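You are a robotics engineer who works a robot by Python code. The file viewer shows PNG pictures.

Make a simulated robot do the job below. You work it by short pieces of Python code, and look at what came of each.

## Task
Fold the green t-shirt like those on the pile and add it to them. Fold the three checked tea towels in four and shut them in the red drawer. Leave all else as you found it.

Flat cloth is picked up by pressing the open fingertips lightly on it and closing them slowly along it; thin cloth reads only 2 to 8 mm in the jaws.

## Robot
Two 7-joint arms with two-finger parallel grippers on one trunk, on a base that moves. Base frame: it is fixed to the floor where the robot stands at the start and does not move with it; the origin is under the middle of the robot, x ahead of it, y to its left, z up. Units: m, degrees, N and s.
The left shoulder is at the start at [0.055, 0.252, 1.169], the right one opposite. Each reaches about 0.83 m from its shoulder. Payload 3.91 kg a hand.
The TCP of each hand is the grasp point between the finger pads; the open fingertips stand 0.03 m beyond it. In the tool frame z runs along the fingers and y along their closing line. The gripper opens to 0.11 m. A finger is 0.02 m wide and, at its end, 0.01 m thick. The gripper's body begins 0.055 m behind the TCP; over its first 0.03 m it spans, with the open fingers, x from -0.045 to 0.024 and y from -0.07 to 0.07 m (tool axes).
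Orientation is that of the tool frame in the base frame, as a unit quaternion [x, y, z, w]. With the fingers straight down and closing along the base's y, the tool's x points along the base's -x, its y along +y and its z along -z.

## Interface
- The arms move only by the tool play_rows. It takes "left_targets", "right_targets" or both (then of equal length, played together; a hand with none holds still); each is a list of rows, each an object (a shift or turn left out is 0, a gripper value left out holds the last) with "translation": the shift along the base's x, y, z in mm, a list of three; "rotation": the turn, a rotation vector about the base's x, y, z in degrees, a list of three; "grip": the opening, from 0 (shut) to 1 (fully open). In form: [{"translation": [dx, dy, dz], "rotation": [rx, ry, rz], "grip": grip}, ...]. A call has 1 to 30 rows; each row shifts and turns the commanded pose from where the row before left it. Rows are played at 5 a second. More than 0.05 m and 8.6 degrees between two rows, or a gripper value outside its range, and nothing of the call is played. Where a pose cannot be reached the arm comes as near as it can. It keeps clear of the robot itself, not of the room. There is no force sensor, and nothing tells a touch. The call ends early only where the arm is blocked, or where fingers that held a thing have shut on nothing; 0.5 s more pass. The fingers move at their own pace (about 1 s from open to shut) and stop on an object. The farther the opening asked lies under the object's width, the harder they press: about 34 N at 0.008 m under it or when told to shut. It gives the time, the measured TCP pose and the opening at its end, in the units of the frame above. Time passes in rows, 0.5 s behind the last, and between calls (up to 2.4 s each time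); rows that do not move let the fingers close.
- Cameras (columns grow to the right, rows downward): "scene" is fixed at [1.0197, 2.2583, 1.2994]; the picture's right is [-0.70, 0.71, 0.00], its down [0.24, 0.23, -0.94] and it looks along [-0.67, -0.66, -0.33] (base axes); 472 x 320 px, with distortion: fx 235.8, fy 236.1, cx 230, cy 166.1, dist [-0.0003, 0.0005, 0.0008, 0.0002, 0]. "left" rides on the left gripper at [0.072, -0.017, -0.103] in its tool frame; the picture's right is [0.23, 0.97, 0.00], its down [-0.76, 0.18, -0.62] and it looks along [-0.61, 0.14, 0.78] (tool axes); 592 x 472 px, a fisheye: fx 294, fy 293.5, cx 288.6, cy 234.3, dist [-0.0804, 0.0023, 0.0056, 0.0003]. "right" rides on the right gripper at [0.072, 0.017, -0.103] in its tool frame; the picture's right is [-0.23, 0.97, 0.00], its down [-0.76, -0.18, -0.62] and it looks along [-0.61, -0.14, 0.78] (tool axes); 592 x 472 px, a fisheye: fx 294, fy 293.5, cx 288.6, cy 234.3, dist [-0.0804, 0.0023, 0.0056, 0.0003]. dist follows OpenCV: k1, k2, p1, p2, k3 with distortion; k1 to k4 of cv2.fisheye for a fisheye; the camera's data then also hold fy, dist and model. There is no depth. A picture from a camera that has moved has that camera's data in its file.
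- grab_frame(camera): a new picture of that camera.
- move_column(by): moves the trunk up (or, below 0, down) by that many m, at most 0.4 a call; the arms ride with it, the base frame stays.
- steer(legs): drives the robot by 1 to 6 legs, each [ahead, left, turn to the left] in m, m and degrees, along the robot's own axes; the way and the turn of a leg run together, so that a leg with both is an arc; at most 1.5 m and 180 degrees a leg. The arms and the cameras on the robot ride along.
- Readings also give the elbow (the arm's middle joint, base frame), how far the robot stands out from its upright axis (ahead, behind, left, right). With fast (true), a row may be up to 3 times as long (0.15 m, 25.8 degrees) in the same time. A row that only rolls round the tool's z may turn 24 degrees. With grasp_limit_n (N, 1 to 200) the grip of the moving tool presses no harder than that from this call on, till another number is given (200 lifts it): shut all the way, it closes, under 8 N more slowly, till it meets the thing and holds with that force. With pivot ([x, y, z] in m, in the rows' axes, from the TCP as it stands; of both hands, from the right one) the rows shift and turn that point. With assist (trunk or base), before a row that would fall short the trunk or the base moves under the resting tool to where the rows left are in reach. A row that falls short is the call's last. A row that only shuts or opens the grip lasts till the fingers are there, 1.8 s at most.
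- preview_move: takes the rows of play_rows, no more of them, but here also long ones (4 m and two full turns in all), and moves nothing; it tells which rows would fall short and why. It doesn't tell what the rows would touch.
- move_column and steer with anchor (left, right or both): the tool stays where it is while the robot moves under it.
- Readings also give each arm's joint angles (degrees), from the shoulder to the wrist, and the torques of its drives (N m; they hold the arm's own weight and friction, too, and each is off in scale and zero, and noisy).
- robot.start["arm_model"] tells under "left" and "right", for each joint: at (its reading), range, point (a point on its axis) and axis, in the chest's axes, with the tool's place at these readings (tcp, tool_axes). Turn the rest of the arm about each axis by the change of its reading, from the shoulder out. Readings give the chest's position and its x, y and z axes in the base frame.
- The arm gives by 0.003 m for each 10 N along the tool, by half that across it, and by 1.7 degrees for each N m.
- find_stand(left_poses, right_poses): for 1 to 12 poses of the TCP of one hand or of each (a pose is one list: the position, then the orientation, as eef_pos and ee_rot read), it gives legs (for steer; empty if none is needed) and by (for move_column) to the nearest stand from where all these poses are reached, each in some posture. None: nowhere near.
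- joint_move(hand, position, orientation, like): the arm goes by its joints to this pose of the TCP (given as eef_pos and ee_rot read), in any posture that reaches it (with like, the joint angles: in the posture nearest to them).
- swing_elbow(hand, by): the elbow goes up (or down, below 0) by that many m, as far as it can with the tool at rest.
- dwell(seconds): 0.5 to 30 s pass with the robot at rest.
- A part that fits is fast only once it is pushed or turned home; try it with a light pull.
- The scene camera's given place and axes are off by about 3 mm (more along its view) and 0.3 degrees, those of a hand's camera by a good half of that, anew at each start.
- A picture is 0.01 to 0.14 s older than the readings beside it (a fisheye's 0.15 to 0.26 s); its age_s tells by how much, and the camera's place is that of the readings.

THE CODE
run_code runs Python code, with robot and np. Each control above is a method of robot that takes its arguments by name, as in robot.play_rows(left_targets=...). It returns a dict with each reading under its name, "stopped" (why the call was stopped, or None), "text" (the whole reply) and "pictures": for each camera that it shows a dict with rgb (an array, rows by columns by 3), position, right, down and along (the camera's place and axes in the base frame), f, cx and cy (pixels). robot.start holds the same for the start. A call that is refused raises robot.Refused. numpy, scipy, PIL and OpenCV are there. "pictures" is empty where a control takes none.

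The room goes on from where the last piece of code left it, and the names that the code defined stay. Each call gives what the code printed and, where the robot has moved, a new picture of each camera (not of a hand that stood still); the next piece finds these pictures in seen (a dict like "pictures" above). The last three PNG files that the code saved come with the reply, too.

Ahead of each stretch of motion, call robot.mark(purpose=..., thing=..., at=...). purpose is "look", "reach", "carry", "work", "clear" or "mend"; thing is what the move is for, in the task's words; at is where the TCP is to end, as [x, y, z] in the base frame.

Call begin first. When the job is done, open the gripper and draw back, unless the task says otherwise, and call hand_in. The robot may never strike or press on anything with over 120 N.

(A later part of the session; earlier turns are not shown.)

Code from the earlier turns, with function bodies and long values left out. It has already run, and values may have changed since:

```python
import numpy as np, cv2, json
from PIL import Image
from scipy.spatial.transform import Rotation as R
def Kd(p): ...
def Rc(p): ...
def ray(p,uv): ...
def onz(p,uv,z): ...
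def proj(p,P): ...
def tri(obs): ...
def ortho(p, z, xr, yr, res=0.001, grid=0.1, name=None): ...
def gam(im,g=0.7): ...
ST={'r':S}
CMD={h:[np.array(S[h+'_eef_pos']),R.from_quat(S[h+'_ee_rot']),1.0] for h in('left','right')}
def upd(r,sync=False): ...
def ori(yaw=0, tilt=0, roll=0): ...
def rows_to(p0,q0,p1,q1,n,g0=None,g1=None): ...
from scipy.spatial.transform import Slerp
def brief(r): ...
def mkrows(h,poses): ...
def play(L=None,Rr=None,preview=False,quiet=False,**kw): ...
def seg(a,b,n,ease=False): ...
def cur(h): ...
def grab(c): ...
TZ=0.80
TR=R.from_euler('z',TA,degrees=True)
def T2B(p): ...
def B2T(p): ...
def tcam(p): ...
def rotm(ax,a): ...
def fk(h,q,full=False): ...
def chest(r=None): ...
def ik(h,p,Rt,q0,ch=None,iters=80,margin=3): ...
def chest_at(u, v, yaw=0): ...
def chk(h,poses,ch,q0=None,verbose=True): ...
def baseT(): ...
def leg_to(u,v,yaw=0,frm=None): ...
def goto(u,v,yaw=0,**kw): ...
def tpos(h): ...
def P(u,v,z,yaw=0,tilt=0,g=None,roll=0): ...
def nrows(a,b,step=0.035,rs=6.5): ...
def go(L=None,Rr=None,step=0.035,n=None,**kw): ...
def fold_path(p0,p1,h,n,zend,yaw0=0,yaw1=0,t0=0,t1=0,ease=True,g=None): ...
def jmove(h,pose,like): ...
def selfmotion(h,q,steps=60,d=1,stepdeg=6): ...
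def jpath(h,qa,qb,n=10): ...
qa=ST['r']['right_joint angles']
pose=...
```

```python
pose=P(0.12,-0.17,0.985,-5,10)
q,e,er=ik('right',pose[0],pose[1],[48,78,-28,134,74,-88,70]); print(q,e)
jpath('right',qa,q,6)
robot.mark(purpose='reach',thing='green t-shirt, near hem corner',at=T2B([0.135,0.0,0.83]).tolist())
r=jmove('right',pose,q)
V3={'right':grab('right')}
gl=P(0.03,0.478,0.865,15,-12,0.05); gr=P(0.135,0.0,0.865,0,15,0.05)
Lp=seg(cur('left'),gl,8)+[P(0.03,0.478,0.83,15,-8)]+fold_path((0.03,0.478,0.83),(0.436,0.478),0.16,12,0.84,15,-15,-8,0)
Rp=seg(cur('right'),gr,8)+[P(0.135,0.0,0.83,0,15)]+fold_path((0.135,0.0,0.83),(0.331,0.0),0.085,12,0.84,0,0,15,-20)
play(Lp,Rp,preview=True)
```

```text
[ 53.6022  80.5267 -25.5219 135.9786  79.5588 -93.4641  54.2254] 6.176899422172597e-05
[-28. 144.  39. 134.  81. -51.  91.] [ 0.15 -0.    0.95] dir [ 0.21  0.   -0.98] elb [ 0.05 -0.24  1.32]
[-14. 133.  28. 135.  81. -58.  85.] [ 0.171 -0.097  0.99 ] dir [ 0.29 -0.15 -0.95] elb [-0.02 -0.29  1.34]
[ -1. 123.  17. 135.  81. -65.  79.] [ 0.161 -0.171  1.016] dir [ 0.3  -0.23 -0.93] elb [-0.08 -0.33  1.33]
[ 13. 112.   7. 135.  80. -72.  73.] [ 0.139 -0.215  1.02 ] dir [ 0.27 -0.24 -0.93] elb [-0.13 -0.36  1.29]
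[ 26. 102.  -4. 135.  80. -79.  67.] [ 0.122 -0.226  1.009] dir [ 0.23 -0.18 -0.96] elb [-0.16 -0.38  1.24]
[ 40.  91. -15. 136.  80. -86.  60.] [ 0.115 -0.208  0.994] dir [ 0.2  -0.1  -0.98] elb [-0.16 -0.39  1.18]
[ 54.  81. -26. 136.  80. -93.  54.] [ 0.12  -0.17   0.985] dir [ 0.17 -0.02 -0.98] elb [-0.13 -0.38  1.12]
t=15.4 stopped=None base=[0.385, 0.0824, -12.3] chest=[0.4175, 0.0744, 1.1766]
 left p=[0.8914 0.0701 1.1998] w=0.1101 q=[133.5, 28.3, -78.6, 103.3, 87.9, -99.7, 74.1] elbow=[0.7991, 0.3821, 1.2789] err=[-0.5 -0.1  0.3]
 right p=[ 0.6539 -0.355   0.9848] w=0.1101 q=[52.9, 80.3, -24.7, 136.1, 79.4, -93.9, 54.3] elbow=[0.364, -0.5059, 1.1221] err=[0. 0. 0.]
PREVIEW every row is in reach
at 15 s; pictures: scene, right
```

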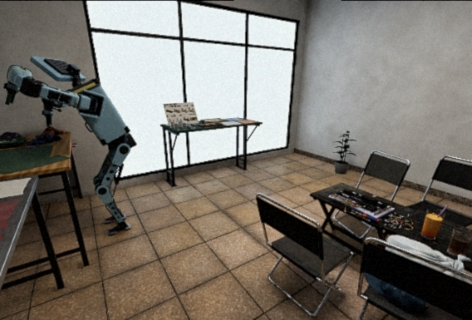

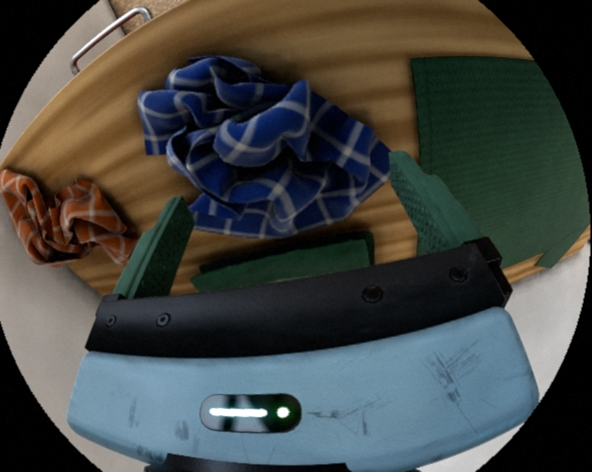

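```python
def spline(start,wps,n,ease=True):
    # smooth path through waypoints (pos,rot,grip), evenly timed by length
    from scipy.interpolate import PchipInterpolator as PI
    W=[start]+list(wps); pos=np.array([w[0] for w in W],float)
    rv=[np.zeros(3)]
    d=[max(np.linalg.norm(pos[i+1]-pos[i]),(W[i+1][1]*W[i][1].inv()).magnitude()*0.33,1e-4) for i in range(len(W)-1)]
    s=np.r_[0,np.cumsum(d)]; s/=s[-1]
    from scipy.interpolate import CubicSpline
    f=PI(s,pos) if len(W)>2 else (lambda t: pos[0]+(pos[1]-pos[0])*t)
    sl=Slerp(s,R.concatenate([w[1] for w in W]))
    gs=[];last=start[2]
    for w in W:
        if w[2] is not None: last=w[2]
        gs.append(last)
    useg=any(w[2] is not None for w in wps)
    out=[]
    for i in range(1,n+1):
        t=i/n
        if ease: t=0.5*t+0.5*(3*t*t-2*t**3)
        t=min(t,1.0)
        out.append((np.array(f(t)),sl(t),float(np.interp(t,s,gs)) if useg else None))
    return out
def plen(start,wps):
    W=[start]+list(wps)
    return sum(max(np.linalg.norm(np.array(W[i+1][0])-W[i][0]),(W[i+1][1]*W[i][1].inv()).magnitude()*0.33) for i in range(len(W)-1))
def maxstep(start,path):
    W=[start]+path
    return max(max(np.linalg.norm(np.array(W[i+1][0])-W[i][0])/0.0495,(W[i+1][1]*W[i][1].inv()).magnitude()*180/np.pi/8.5) for i in range(len(W)-1))
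def paths(L=None,Rr=None,step=0.036,n=None,sl=None,sr=None):
    sl=sl or cur('left'); sr=sr or cur('right')
    n=n or int(max(2,np.ceil(max(plen(s,w) for s,w in((sl,L),(sr,Rr)) if w)/step)))
    while True:
        a=spline(sl,L,n) if L else None; b=spline(sr,Rr,n) if Rr else None
        if max(maxstep(s,p) for s,p in((sl,a),(sr,b)) if p)<=1: return a,b
        n+=1
def via(L=None,Rr=None,step=0.036,n=None,**kw):
    a,b=paths(L,Rr,step,n); return play(a,b,**kw)
robot.mark(purpose='reach',thing='green t-shirt, near sleeve and hem corner',at=T2B([0.03,0.478,0.83]).tolist())
r=via([P(0.10,0.45,1.0,10,-2,0.06),gl],[P(0.132,-0.03,0.94,0,14,0.06),gr])
V4={c:grab(c) for c in('left','right')}
a=ortho(tcam(V4['left']),TZ+.002,(-0.05,0.2),(0.33,0.63),0.0005,0.05);b=ortho(tcam(V4['right']),TZ+.002,(0.05,0.3),(-0.15,0.15),0.0005,0.05)
Image.fromarray(np.hstack([a,b])).save('a.png')
print(ST['r']['left_joint torques'],ST['r']['right_joint torques'])
```

```text
t=18.5 stopped=None base=[0.385, 0.0824, -12.3] chest=[0.4173, 0.0743, 1.1771]
 left p=[0.7075 0.2972 0.8654] w=0.0510 q=[93.7, 72.3, -95.6, 138.7, 79.5, -80.4, 81.8] elbow=[0.6761, 0.5899, 1.1229] err=[-0.5  0.3  0.4]
 right p=[ 0.7068 -0.1928  0.8653] w=0.0510 q=[64.0, 48.1, -61.2, 134.4, 45.3, -98.6, 71.5] elbow=[0.493, -0.4372, 0.995] err=[ 0.6 -0.4  0.3]
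[8.75, 1.5, 6.36, 2.06, -0.15, -0.02, -0.16] [11.26, 4.18, 6.29, 4.48, -0.17, 0.04, -0.05]
at 18 s; pictures: scene, right, left, a.png
```

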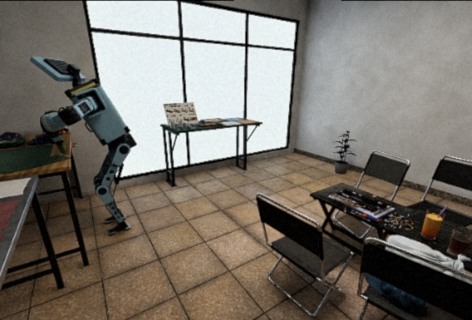

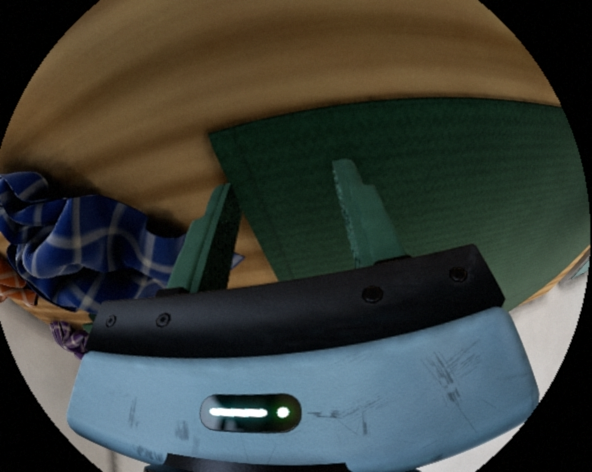

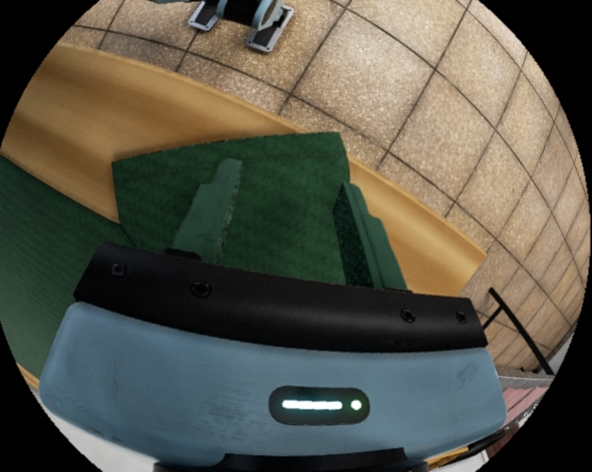

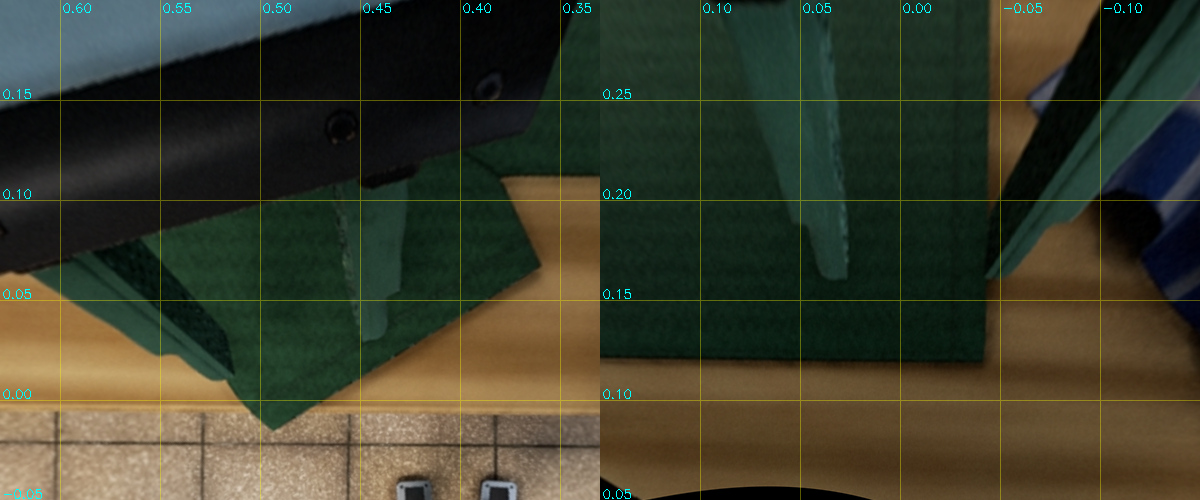

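```python
def jac(h,r=None):
    r=r or ST['r']; cp,cR=chest(r); p,Q,pts,axs=fk(h,r[h+'_joint angles'],True)
    return cR@np.cross(axs,p-pts).T, cR@axs.T
def force(h,r0,r1=None):
    r1=r1 or ST['r']; J,_=jac(h,r1); dt=np.array(r1[h+'_joint torques'])-np.array(r0[h+'_joint torques'])
    F=np.linalg.lstsq(J.T,dt,rcond=None)[0]; return TR.inv().apply(F).round(1),dt.round(2)
robot.mark(purpose='reach',thing='green t-shirt, near sleeve and hem corner',at=T2B([0.026,0.475,0.83]).tolist())
r0=via([P(0.026,0.475,0.840,15,-8)],[P(0.120,-0.003,0.841,0,15)],n=3)
for z in(0.834,0.830):
    r=via([P(0.026,0.475,z,15,-8)],[P(0.120,-0.003,z+0.001,0,15)],n=1,quiet=True)
    print(z,[(h,tpos(h).round(4),force(h,r0)) for h in('left','right')])
```

```text
t=19.6 stopped=None base=[0.385, 0.0824, -12.3] chest=[0.4174, 0.0742, 1.1767]
 left p=[0.7024 0.2946 0.8403] w=0.0510 q=[92.1, 71.4, -100.1, 139.7, 70.2, -76.8, 85.5] elbow=[0.678, 0.5881, 1.1149] err=[-1.1 -0.3  0.3]
 right p=[ 0.6916 -0.1923  0.8416] w=0.0510 q=[60.4, 49.5, -63.2, 135.1, 41.0, -95.9, 72.1] elbow=[0.4768, -0.4392, 0.9881] err=[ 0.6 -0.2  0.6]
0.834 [('left', array([0.0249, 0.4748, 0.8341]), (array([ 0.6, -1.5, -1.2]), array([ 0.38, -0.87, -0.38, -0.04,  0.03, -0.07,  0.  ]))), ('right', array([ 0.1207, -0.0029,  0.8355]), (array([-0.5,  0.2, -1.4]), array([-1.01, -0.04, -0.12, -0.02, -0.14,  0.08,  0.  ])))]
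0.83 [('left', array([0.0249, 0.4745, 0.8313]), (array([-0.3,  1.4, -0.5]), array([ 0.28,  0.45, -0.84, -0.32,  0.03, -0.05,  0.01]))), ('right', array([ 0.121 , -0.0029,  0.8335]), (array([ 0.6,  0.5, -6.1]), array([-1.71, -0.04, -1.3 , -1.25,  0.19, -0.16,  0.01])))]
at 21 s; pictures: scene, right, left
```

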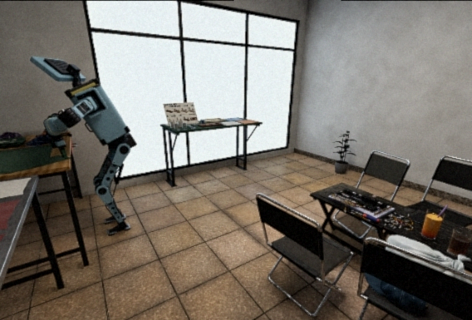

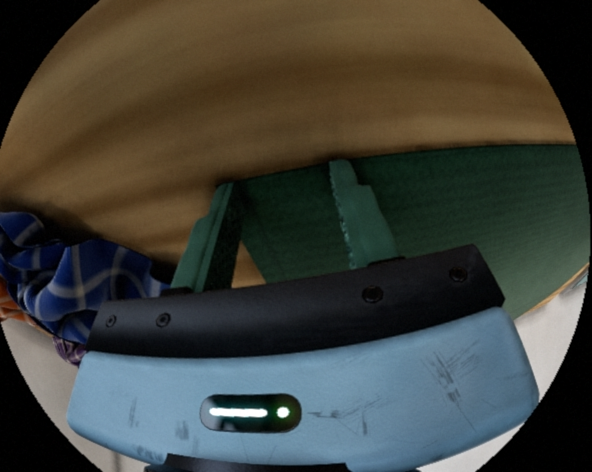

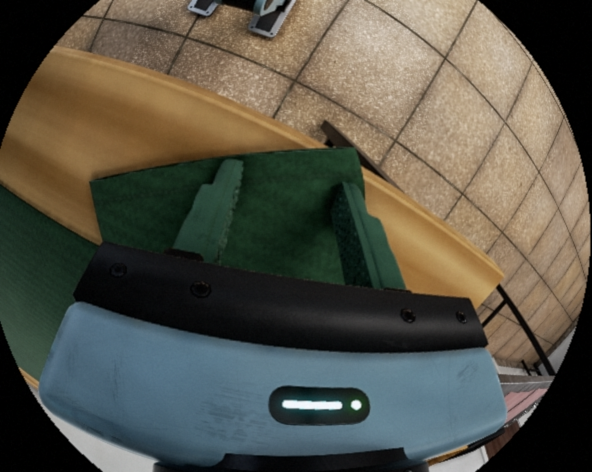

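```python
def closing(h,g0=None,stepmm=8):
    p,q,g=cur(h); g0=g*0.11 if g0 is None else g0
    n=int(np.ceil(g0*1000/stepmm)); return [(p,q,g0/0.11*(1-i/n)) for i in range(1,n+1)]+[(p,q,0.0)]
r=via([P(0.026,0.475,0.8275,15,-8)],None,n=1,quiet=True)
print([(h,tpos(h).round(4),force(h,r0)[0]) for h in('left','right')])
robot.mark(purpose='work',thing='green t-shirt, pinch near side',at=T2B([0.026,0.475,0.83]).tolist())
r=play(closing('left'),closing('right'))
print([(h,tpos(h).round(4),force(h,r0)[0]) for h in('left','right')])
```

```text
[('left', array([0.025 , 0.4745, 0.831 ]), array([ 0.9, -0.9, -9.8])), ('right', array([ 0.121 , -0.003 ,  0.8335]), array([ 0.1,  0.8, -7.2]))]
t=29.3 stopped=None base=[0.385, 0.0824, -12.3] chest=[0.4167, 0.0742, 1.1768]
 left p=[0.7028 0.2941 0.8311] w=0.0069 q=[90.7, 70.8, -100.4, 139.0, 68.2, -76.0, 85.9] elbow=[0.679, 0.586, 1.1098] err=[-0.7 -0.8  3.6]
 right p=[ 0.6911 -0.1928  0.8332] w=0.0036 q=[59.4, 49.7, -63.7, 134.5, 39.3, -94.4, 71.5] elbow=[0.4731, -0.4391, 0.9851] err=[ 0.1 -0.7  2.2]
[('left', array([0.0255, 0.4741, 0.8311]), array([-0.7,  0.1, -7.6])), ('right', array([ 0.1203, -0.0036,  0.8332]), array([-0.7,  0.7, -5.4]))]
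at 29 s; pictures: scene, right, left
```

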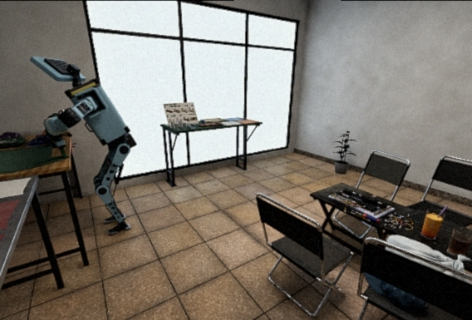

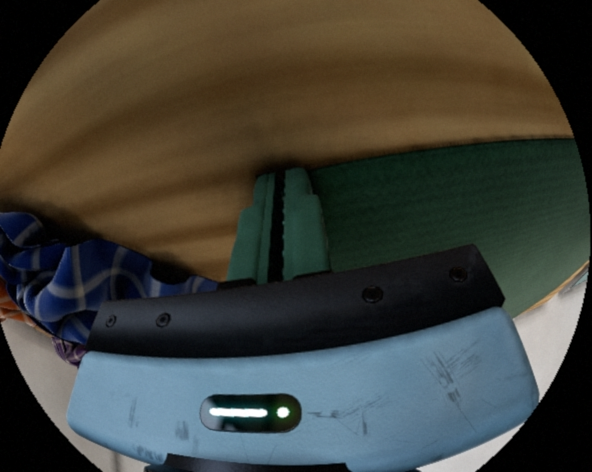

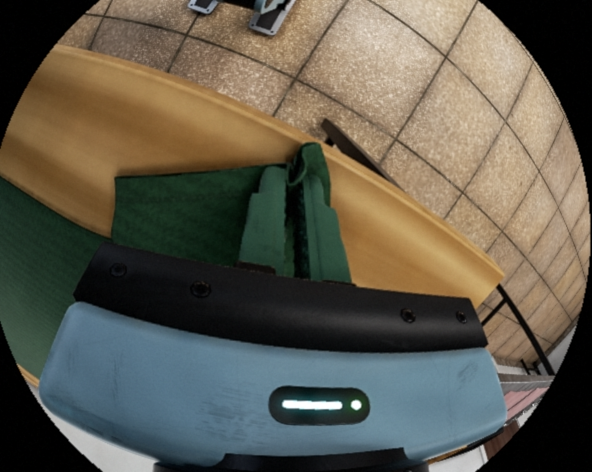

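```python
robot.mark(purpose='work',thing='green t-shirt, fold near side in',at=T2B([0.428,0.475,0.845]).tolist())
Lp=fold_path((0.026,0.475,0.831),(0.428,0.475),0.16,18,0.848,15,-15,-8,0)
Rp=fold_path((0.120,-0.003,0.833),(0.342,-0.003),0.08,18,0.845,0,0,15,-20)
print(maxstep(cur('left'),Lp))
r=play(Lp,Rp)
def views(z=TZ+.004,ur=(-0.05,0.78),vr=(-0.15,0.72),res=0.001,g=0.7,cams=('left','right'),name='a.png',grid=0.05):
    V={c:grab(c) for c in cams}
    Image.fromarray(np.hstack([gam(ortho(tcam(V[c]),z,ur,vr,res,grid),g) for c in cams])).save(name); return V
V=views()
```

```text
0.8491743154967648
t=33.4 stopped=None base=[0.3851, 0.0824, -12.3] chest=[0.4173, 0.0747, 1.1767]
 left p=[1.095  0.2074 0.848 ] w=0.0042 q=[100.3, 19.4, -86.0, 35.3, 83.3, -79.6, 1.3] elbow=[0.8171, 0.3269, 1.097] err=[-0.8  0.2  0. ]
 right p=[ 0.9081 -0.2407  0.8458] w=0.0033 q=[94.1, 16.3, -74.5, 45.7, 79.1, -101.4, 28.3] elbow=[0.67, -0.3082, 1.0681] err=[ 0.5 -0.2  0.8]
at 33 s; pictures: scene, right, left, a.png
```

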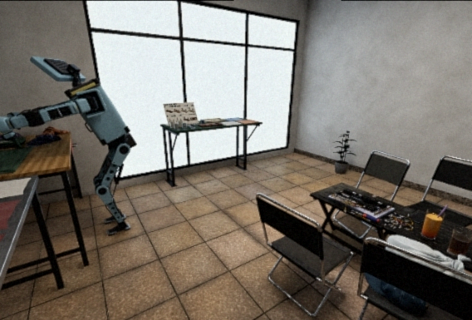

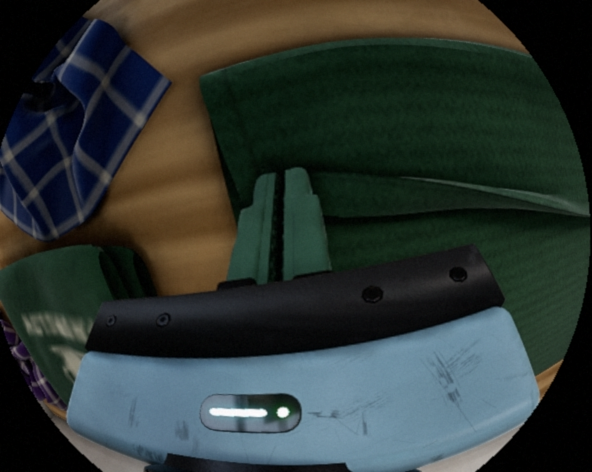

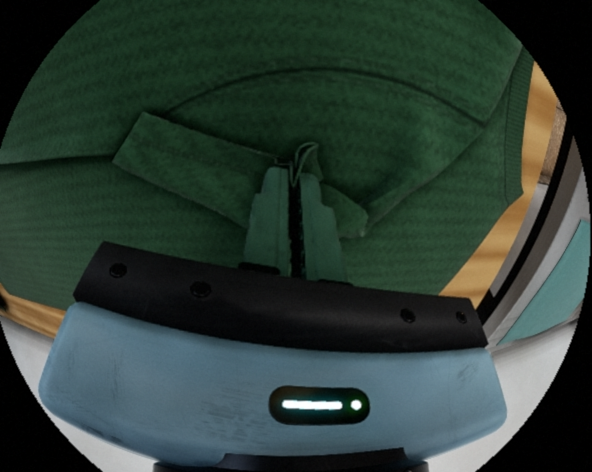

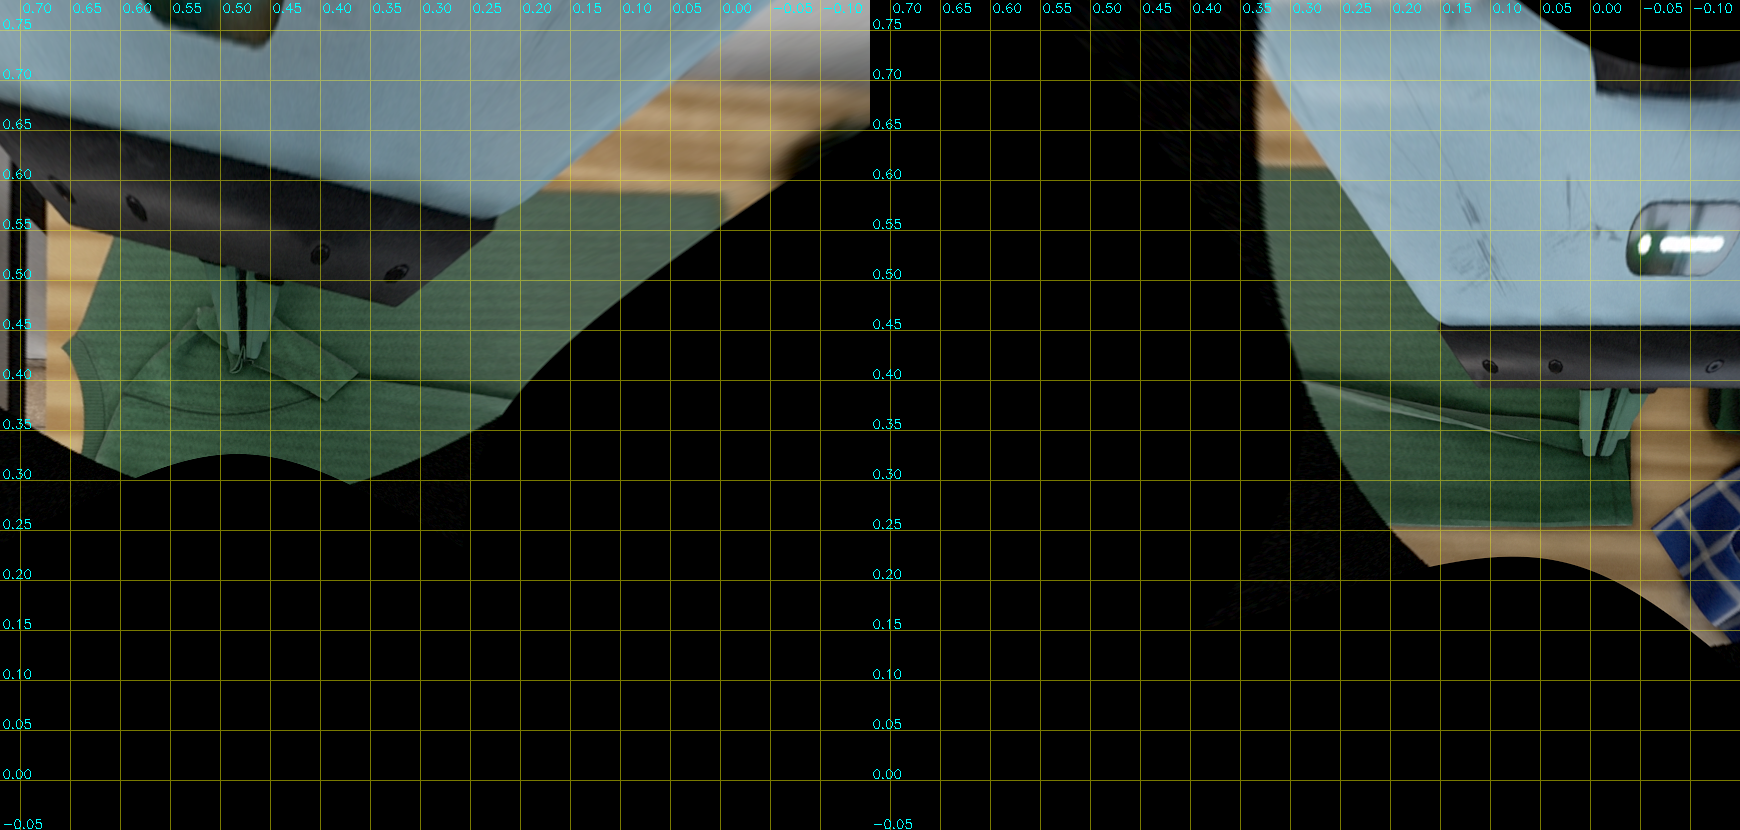

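```python
QL=np.array(ST['r']['left_joint angles']);QR=np.array(ST['r']['right_joint angles'])
for bu in(-0.14,-0.10):
    ch=chest_at(bu,0.20); print(bu)
    chk('left',[([0.18,0.475,0.985],ori(0,-10)),([0.3,0.475,0.96],ori(-8,-25)),([0.40,0.475,0.85],ori(-15,-35)),([0.41,0.475,0.84],ori(-15,-45))],ch,QL)
    chk('right',[([0.2,0.0,0.905],ori(0,-10)),([0.28,0.0,0.89],ori(0,-25)),([0.33,0.0,0.84],ori(0,-40))],ch,QR)
    chk('left',[([0.70,0.475,0.83],ori(0,40))],ch,QL)
    chk('left',[([0.68,0.45,0.83],ori(0,40))],ch,QL)
    chk('right',[([0.59,0.0,0.83],ori(0,20))],ch,QR)
```

```text
-0.14
left [0.18  0.475 0.985] [106.  68. -81. 135.  99. -97.  68.] e=0.0mm 0.0deg elbow [0.07 0.75 1.15]
left [0.3   0.475 0.96 ] [ 106.   48.  -85.   97.  102. -108.   44.] e=0.0mm 0.0deg elbow [0.16 0.68 1.14]
left [0.4   0.475 0.85 ] [  99.   22.  -93.   45.   92. -109.   10.] e=0.1mm 0.0deg elbow [0.22 0.54 1.09]
left [0.41  0.475 0.84 ] [ 100.    3. -135.   11.  126. -112.  -10.] e=9.1mm 1.4deg elbow [0.23 0.45 1.07]
right [0.2   0.    0.905] [  83.   49.  -70.  128.   82. -102.   76.] e=0.0mm 0.0deg elbow [ 0.12 -0.28  1.05]
right [0.28 0.   0.89] [  86.   38.  -71.   98.   91. -108.   59.] e=0.1mm 0.0deg elbow [ 0.16 -0.24  1.05]
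right [0.33 0.   0.84] [  89.   25.  -79.   64.   96. -112.   42.] e=0.0mm 0.0deg elbow [ 0.2  -0.17  1.04]
left [0.7   0.475 0.83 ] [ 95.   5. -99.   5.  99. -30.   1.] e=55.7mm 1.4deg elbow [0.23 0.45 1.06]
left [0.68 0.45 0.83] [  98.   10. -108.   20.   91.  -29.   19.] e=34.1mm 0.8deg elbow [0.23 0.48 1.07]
right [0.59 0.   0.83] [ 96.   7. -75.  25.  64. -60.  20.] e=0.3mm 0.0deg elbow [ 0.23 -0.06  1.07]
-0.1
left [0.18  0.475 0.985] [105.  71. -80. 141. 100. -97.  71.] e=6.7mm 1.1deg elbow [0.09 0.75 1.15]
left [0.3   0.475 0.96 ] [ 104.   53.  -84.  107.  103. -107.   49.] e=0.0mm 0.0deg elbow [0.18 0.7  1.13]
left [0.4   0.475 0.85 ] [  98.   30.  -91.   64.   94. -109.   20.] e=0.2mm 0.0deg elbow [0.24 0.59 1.09]
left [0.41  0.475 0.84 ] [ 101.   19. -105.   43.  103. -112.    9.] e=0.2mm 0.1deg elbow [0.27 0.53 1.09]
right [0.2   0.    0.905] [  81.   51.  -70.  136.   81. -101.   81.] e=0.0mm 0.0deg elbow [ 0.15 -0.29  1.05]
right [0.28 0.   0.89] [  84.   42.  -71.  107.   92. -107.   65.] e=0.0mm 0.0deg elbow [ 0.19 -0.25  1.05]
right [0.33 0.   0.84] [  85.   30.  -75.   77.   95. -112.   49.] e=0.1mm 0.0deg elbow [ 0.22 -0.2   1.03]
left [0.7   0.475 0.83 ] [ 95.   8. -82.  11.  76. -33.   7.] e=9.9mm 0.9deg elbow [0.27 0.46 1.07]
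left [0.68 0.45 0.83] [ 95.  14. -87.  29.  65. -36.  27.] e=0.2mm 0.0deg elbow [0.27 0.5  1.07]
right [0.59 0.   0.83] [ 92.  19. -77.  53.  59. -66.  35.] e=0.0mm 0.0deg elbow [ 0.25 -0.14  1.06]
at 33 s; pictures: none, as the robot has not moved
```

```python
robot.mark(purpose='mend',thing='green t-shirt, roll the near fold back to its line',at=T2B([0.185,0.475,0.985]).tolist())
r=via([P(0.36,0.475,0.94,-10,-6),P(0.26,0.475,0.99,-3,-14),P(0.185,0.475,0.985,0,-20)],[P(0.31,-0.003,0.885,0,-20),P(0.25,-0.003,0.91,0,-20),P(0.205,-0.003,0.905,0,-20)],step=0.03)
V=views()
```

```text
t=36.1 stopped=None base=[0.385, 0.0824, -12.3] chest=[0.4172, 0.0744, 1.1775]
 left p=[0.8578 0.2605 0.9853] w=0.0042 q=[109.1, 53.4, -85.4, 105.5, 103.8, -103.9, 54.2] elbow=[0.7619, 0.5109, 1.1549] err=[-0.9  0.3  0.3]
 right p=[ 0.7745 -0.2104  0.9054] w=0.0033 q=[94.4, 39.2, -78.4, 97.2, 92.4, -101.9, 58.2] elbow=[0.595, -0.416, 1.0851] err=[0.6 0.2 0.4]
at 36 s; pictures: scene, right, left, a.png
```

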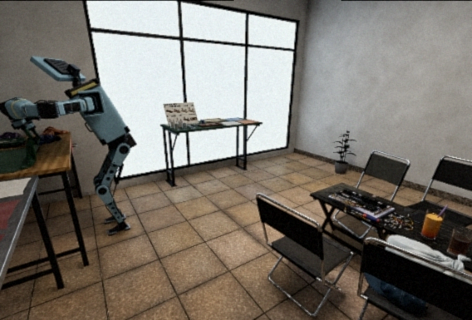

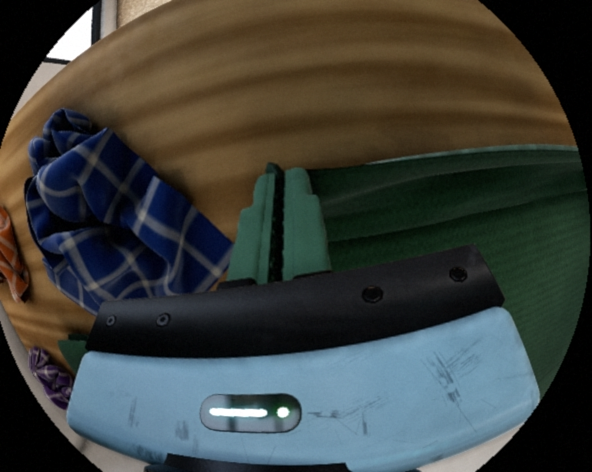

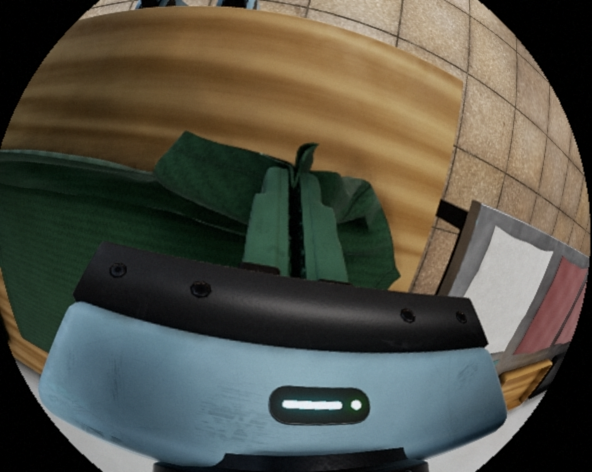

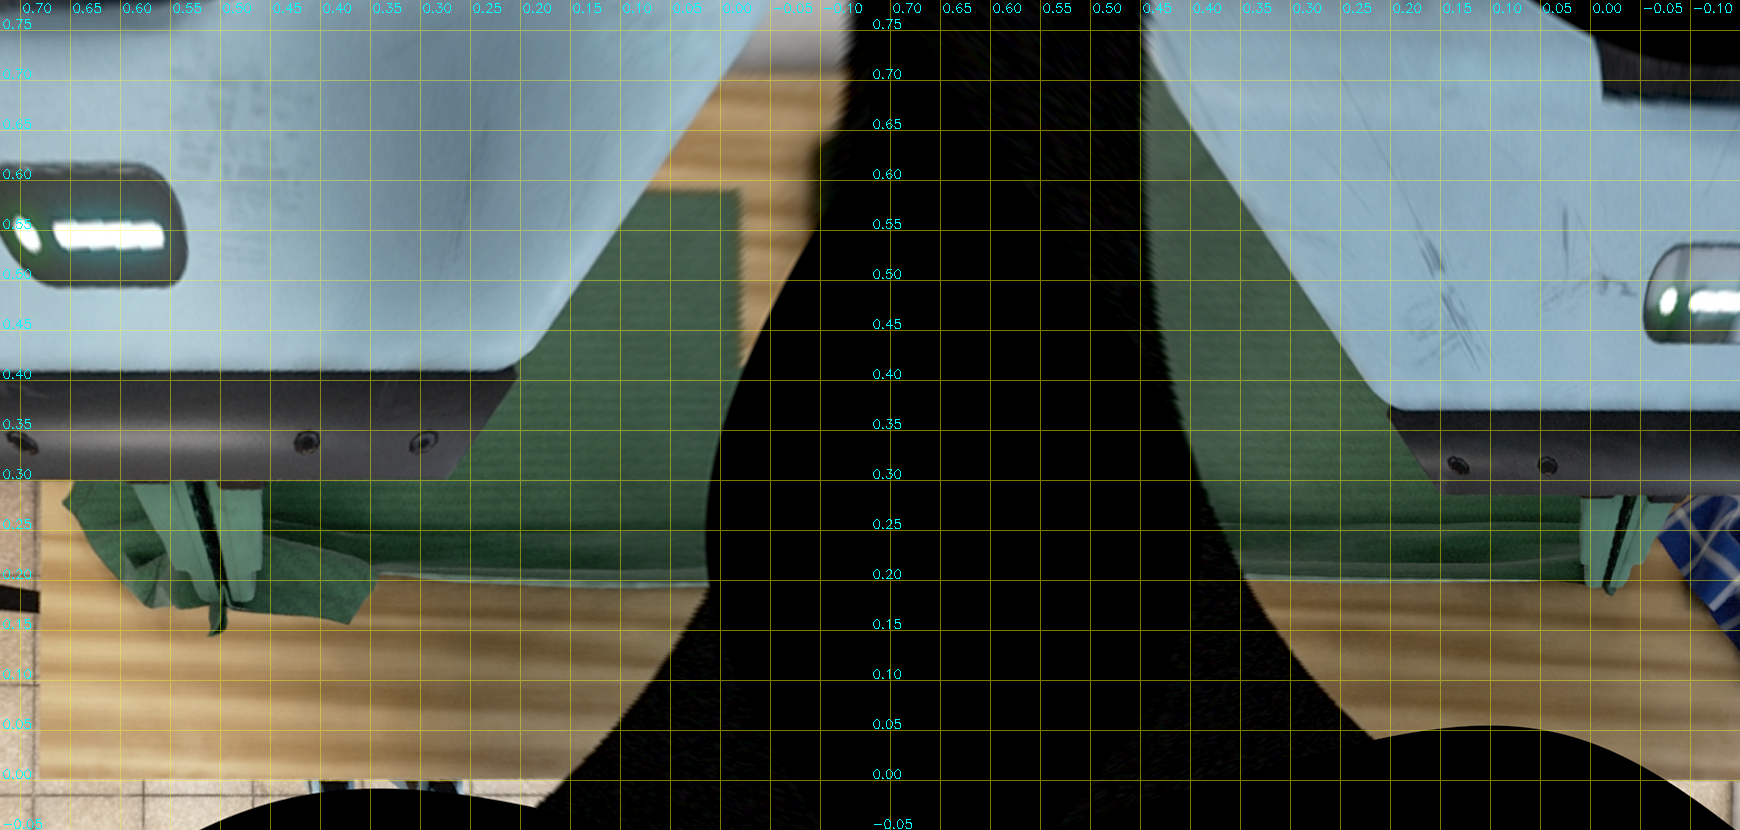

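```python
robot.mark(purpose='work',thing='green t-shirt, fold near side in',at=T2B([0.40,0.475,0.845]).tolist())
r=goto(-0.10,0.20,0.3,anchor='both')
Lw=[P(0.27,0.475,0.975,-5,-30),P(0.355,0.475,0.915,-12,-40),P(0.395,0.475,0.85,-15,-45)]
Rw=[P(0.245,-0.003,0.90,0,-27),P(0.285,-0.003,0.875,0,-35),P(0.305,-0.003,0.845,0,-40)]
pv=via(Lw,Rw,step=0.025,preview=True)
if 'every row' in pv['text']:
    r=via(Lw,Rw,step=0.025)
    V=views()
```

```text
t=40.0 stopped=None base=[0.5169, 0.052, -12.7] chest=[0.5535, 0.0444, 1.1769]
 left p=[0.859  0.2589 0.9851] w=0.0042 q=[109.3, 68.0, -86.3, 135.8, 107.2, -98.2, 69.1] elbow=[0.841, 0.5429, 1.1601] err=[0. 0. 0.]
 right p=[ 0.7749 -0.2111  0.9056] w=0.0033 q=[89.2, 50.8, -79.3, 128.3, 92.4, -97.5, 77.2] elbow=[0.6728, -0.486, 1.0778] err=[0. 0. 0.]
baseT [-0.1031  0.1973 -0.1   ]
PREVIEW every row is in reach
t=42.6 stopped=None base=[0.5169, 0.052, -12.7] chest=[0.5534, 0.0445, 1.1774]
 left p=[1.0636 0.2144 0.8502] w=0.0042 q=[104.1, 23.1, -110.3, 52.8, 108.7, -109.3, 14.4] elbow=[0.954, 0.319, 1.1069] err=[-0.   0.   0.2]
 right p=[ 0.8713 -0.2323  0.8455] w=0.0033 q=[90.0, 34.9, -85.7, 85.7, 102.9, -104.8, 52.8] elbow=[0.74, -0.426, 1.0561] err=[-0.2  0.2  0.5]
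at 43 s; pictures: scene, right, left, a.png
```

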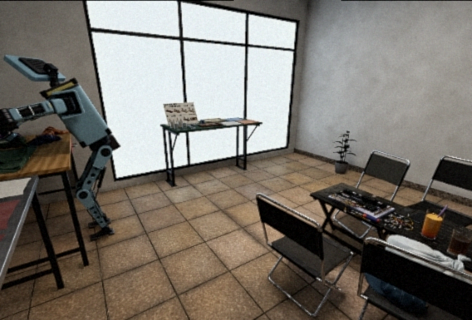

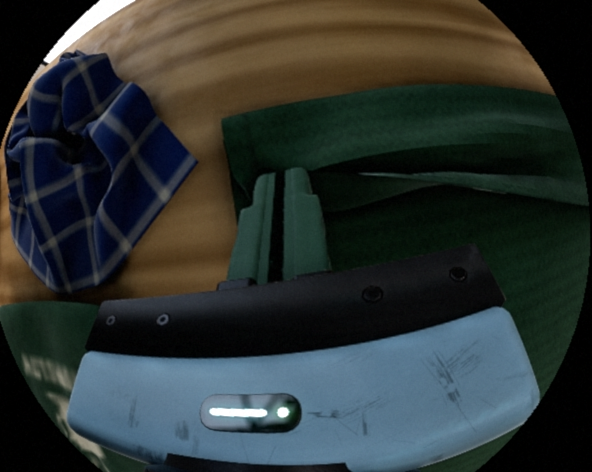

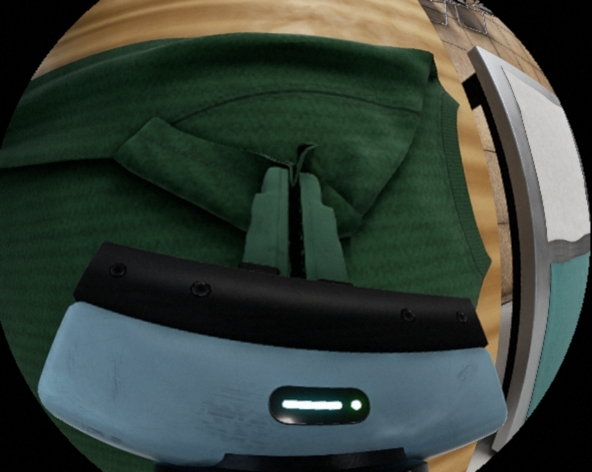

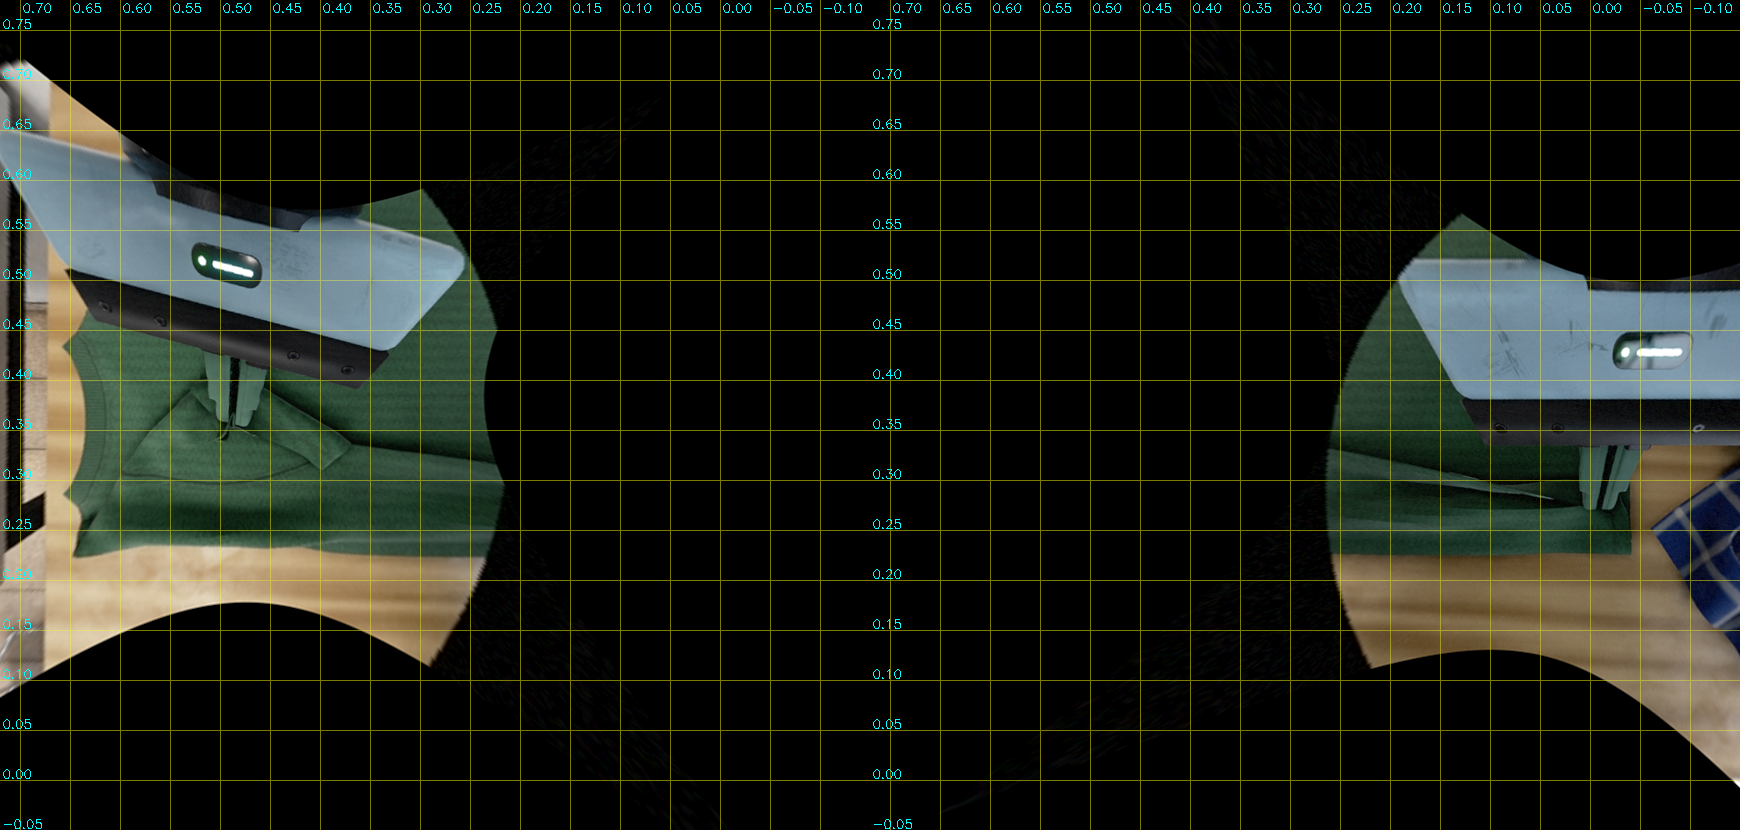

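```python
robot.mark(purpose='clear',thing='green t-shirt, near side',at=T2B([0.5,0.47,1.0]).tolist())
def withg(h,g): 
    p,q,_=cur(h); return (p,q,g/0.11)
r=play([withg('left',0.022)],[withg('right',0.022)],quiet=True)
Lw=[P(0.445,0.47,0.86,-15,-35,0.03),P(0.49,0.465,0.92,-10,-15,0.05),P(0.49,0.46,1.02,-5,0,0.05)]
Rw=[P(0.35,-0.003,0.852,0,-35,0.03),P(0.40,0.0,0.91,0,-20,0.05),P(0.45,0.02,1.02,0,-5,0.05)]
r=via(Lw,Rw,step=0.03)
V=views()
```

```text
t=45.8 stopped=None base=[0.517, 0.052, -12.7] chest=[0.5534, 0.0447, 1.1777]
 left p=[1.1523 0.1789 1.0197] w=0.0495 q=[125.6, 37.4, -103.3, 77.2, 100.7, -86.6, 33.8] elbow=[0.9371, 0.4, 1.223] err=[-0.7 -0.1 -0.3]
 right p=[ 1.0185 -0.2418  1.0198] w=0.0492 q=[110.6, 30.1, -78.7, 82.0, 90.2, -102.8, 52.0] elbow=[0.779, -0.4099, 1.1611] err=[ 0.5 -0.2 -0.2]
at 46 s; pictures: scene, right, left, a.png
```

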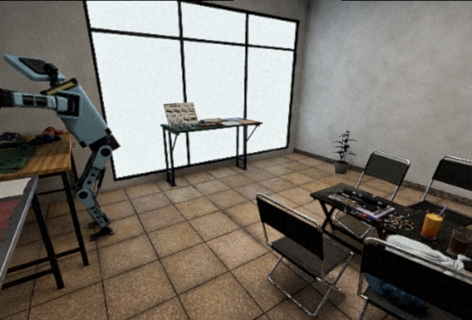

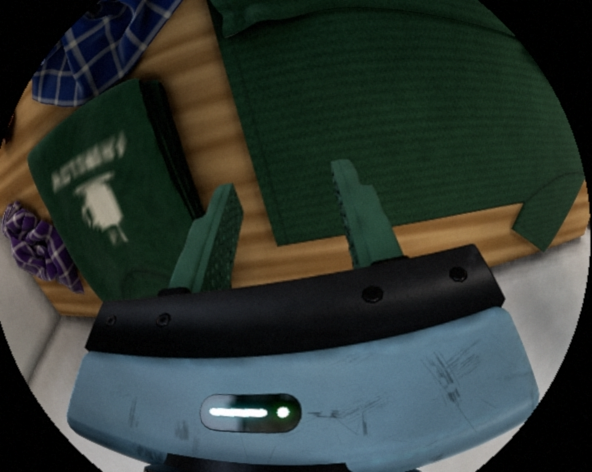

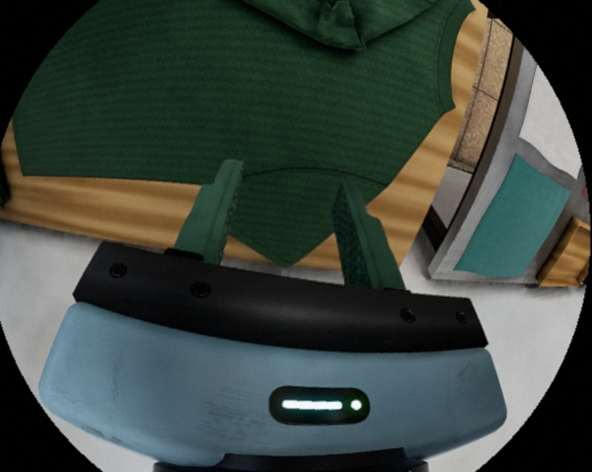

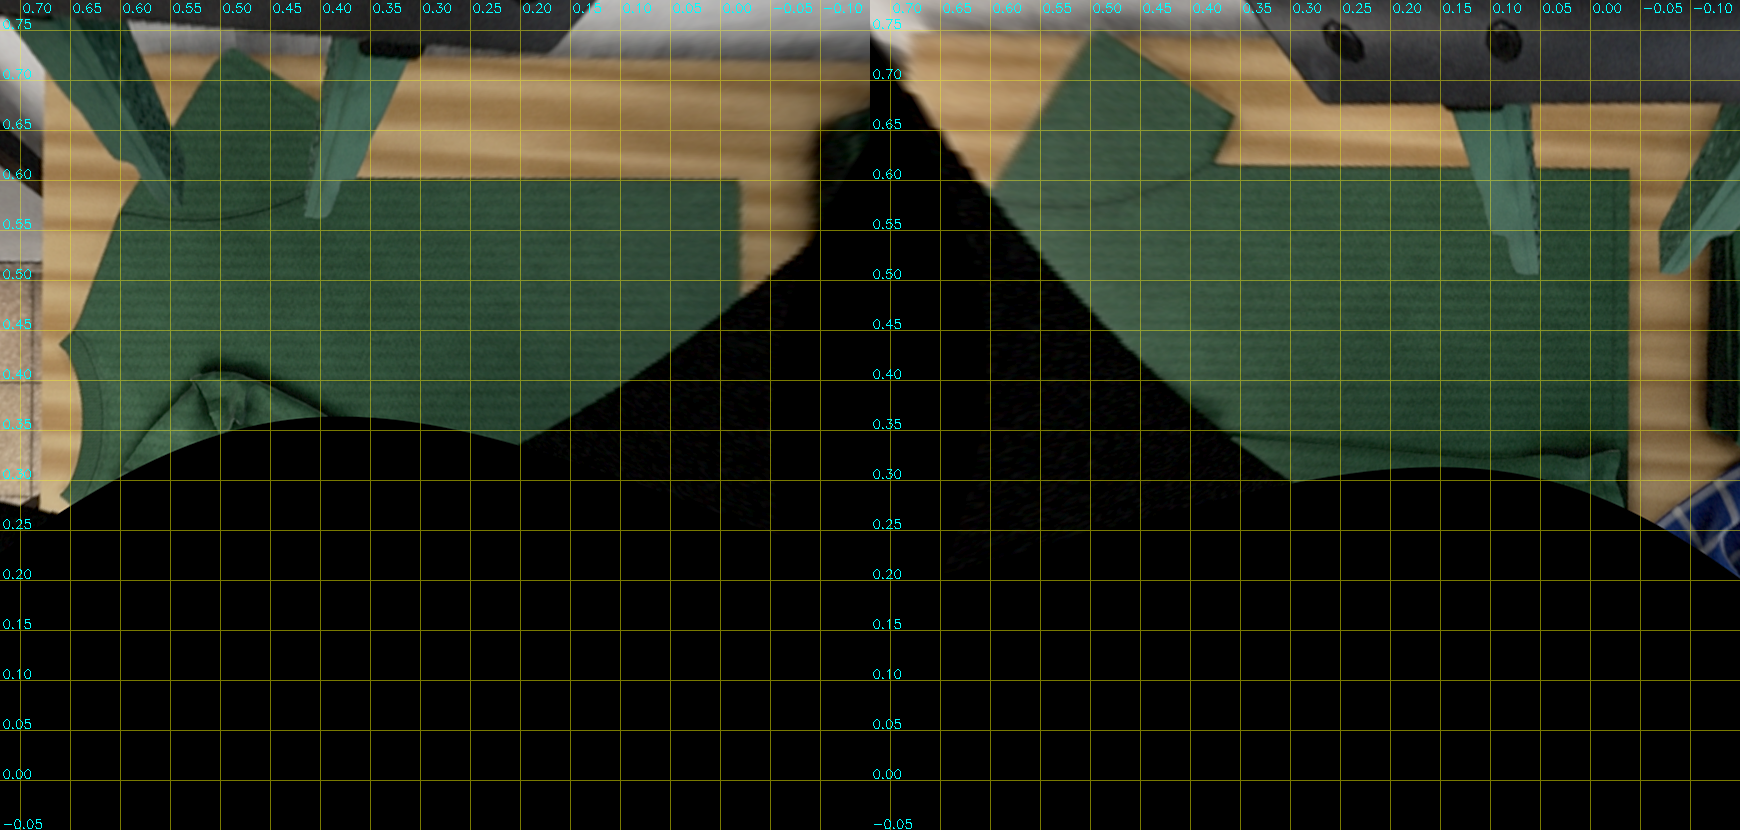

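```python
def touch(hs,want=0.0025,maxdown=0.012,verbose=True):
    # lower the commanded pose until the arm stands 'want' above it (a light press)
    z0={h:CMD[h][0][2] for h in hs}
    for k in range(5):
        need={}
        for h in hs:
            e=ST['r'][h+'_eef_pos'][2]-CMD[h][0][2]
            if e<want-0.0008 and z0[h]-CMD[h][0][2]<maxdown:
                p,q,g=cur(h); p[2]-=(0.004 if e<0.001 else want-e+0.0008); need[h]=[(p,q,None)]
        if verbose: print({h:(round(ST['r'][h+'_eef_pos'][2],4),round(1000*(ST['r'][h+'_eef_pos'][2]-CMD[h][0][2]),1)) for h in hs})
        if not need: break
        play(need.get('left'),need.get('right'),quiet=True)
Lw=[P(0.62,0.455,0.92,-22,30,0.05),P(0.679,0.447,0.85,-28,40,0.05)]
Rw=[P(0.57,0.0,0.92,0,12,0.05),P(0.600,-0.003,0.852,0,18,0.05)]
a,b=paths(Lw,Rw,n=6)
a+=[P(0.679,0.447,0.828,-28,40)]+fold_path((0.679,0.447,0.83),(0.375,0.447),0.13,12,0.85,-28,22,40,50)
b+=[P(0.6,-0.003,0.83,0,18)]+fold_path((0.6,-0.003,0.83),(0.45,-0.003),0.065,12,0.85,0,0,18,50)
pv=play(a,b,preview=True)
if 'every row' in pv['text']:
    robot.mark(purpose='reach',thing='green t-shirt, far sleeve and hem corner',at=T2B([0.679,0.447,0.83]).tolist())
    r0=via(Lw,Rw,step=0.03)
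    V=views(ur=(0.55,0.8),vr=(-0.1,0.6),res=0.0008)
```

```text
PREVIEW left hand would fall short: row 9 (row 9: the arm is stretched; short by 0.022 m and 0.0 degrees; another posture of the arm reaches the last pose; with assist the robot looks for a place from which the rows are in reach)
at 46 s; pictures: scene
```

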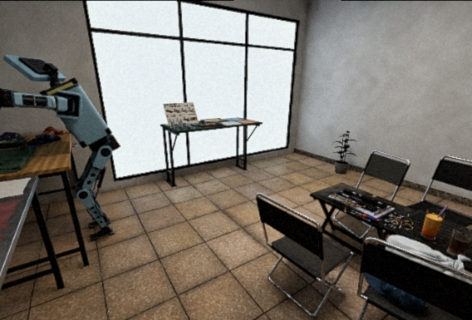

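```python
def chB(): return chest()
def chkP(h,path,q0=None,every=1):
    q=np.array(ST['r'][h+'_joint angles'] if q0 is None else q0,float)
    for i,p in enumerate(path):
        q,e,er=ik(h,p[0],p[1],q,margin=1)
        if i%every==0 or e>0.002: print(h,i+1,B2T(p[0]).round(3),q.round(),'%.1fmm %.1fdeg'%(e*1000,er))
chkP('left',a)
for yaw,tilt,u in((-28,45,0.676),(-20,45,0.676),(-20,45,0.67)):
    chkP('left',[P(0.6,0.45,0.9,yaw,tilt),P(u,0.447,0.828,yaw,tilt)])
```

```text
left 1 [0.506 0.46  1.011] [ 124.   37. -103.   76.   99.  -83.   31.] 0.0mm 0.0deg
left 2 [0.529 0.46  0.997] [ 122.   37. -103.   74.   96.  -77.   27.] 0.0mm 0.0deg
left 3 [0.556 0.459 0.977] [ 119.   36. -102.   71.   93.  -69.   22.] 0.0mm 0.0deg
left 4 [0.586 0.458 0.952] [ 115.   35. -101.   67.   90.  -60.   16.] 0.1mm 0.0deg
left 5 [0.615 0.455 0.925] [ 110.   33. -100.   61.   89.  -50.    9.] 0.2mm 0.0deg
left 6 [0.641 0.453 0.897] [105.  29. -96.  50.  93. -44.  -3.] 0.0mm 0.0deg
left 7 [0.663 0.45  0.87 ] [100.  22. -91.  36.  99. -40. -18.] 0.2mm 0.0deg
left 8 [0.679 0.447 0.85 ] [ 97.  10. -82.  11. 108. -41. -42.] 1.2mm 0.1deg
left 9 [0.679 0.447 0.828] [ 95.  10. -81.  11. 108. -39. -43.] 6.3mm 0.7deg
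left 10 [0.676 0.447 0.854] [ 98.   6. -80.   3. 110. -43. -47.] 0.8mm 0.1deg
left 11 [0.667 0.447 0.882] [100.   6. -81.   3. 109. -46. -44.] 15.4mm 1.9deg
left 12 [0.646 0.447 0.913] [103.   6. -82.   3. 107. -50. -38.] 38.1mm 5.1deg
left 13 [0.615 0.447 0.94 ] [106.   6. -84.   3. 105. -54. -30.] 68.7mm 9.7deg
left 14 [0.574 0.447 0.961] [109.   5. -88.   3. 101. -59. -19.] 104.3mm 15.6deg
left 15 [0.527 0.447 0.97 ] [111.   3. -92.   3.  96. -64.  -4.] 140.6mm 22.1deg
left 16 [0.48  0.447 0.967] [111.  -2. -99.   3.  89. -69.  14.] 172.6mm 28.1deg
left 17 [0.439 0.447 0.952] [ 108.   -7. -106.    3.   81.  -73.   34.] 196.1mm 32.7deg
left 18 [0.408 0.447 0.928] [ 102.  -13. -114.    3.   73.  -76.   54.] 209.1mm 35.2deg
left 19 [0.387 0.447 0.901] [  94.  -16. -121.    3.   66.  -76.   70.] 212.5mm 35.8deg
left 20 [0.378 0.447 0.873] [  88.  -18. -127.    3.   61.  -75.   82.] 209.8mm 35.1deg
left 21 [0.375 0.447 0.85 ] [  83.  -18. -131.    3.   58.  -72.   89.] 204.5mm 33.7deg
left 1 [0.6  0.45 0.9 ] [ 105.   42. -100.   74.   81.  -28.   10.] 0.1mm 0.0deg
left 2 [0.676 0.447 0.828] [ 93.  14. -82.  19. 111. -34. -43.] 0.2mm 0.0deg
left 1 [0.6  0.45 0.9 ] [ 107.   41. -104.   77.   66.  -30.   33.] 0.1mm 0.0deg
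left 2 [0.676 0.447 0.828] [ 95.  19. -94.  31. 101. -26. -15.] 0.3mm 0.0deg
left 1 [0.6  0.45 0.9 ] [ 107.   41. -104.   77.   66.  -30.   33.] 0.1mm 0.0deg
left 2 [0.67  0.447 0.828] [ 96.  21. -97.  36.  98. -25. -10.] 0.1mm 0.0deg
at 46 s; pictures: none, as the robot has not moved
```

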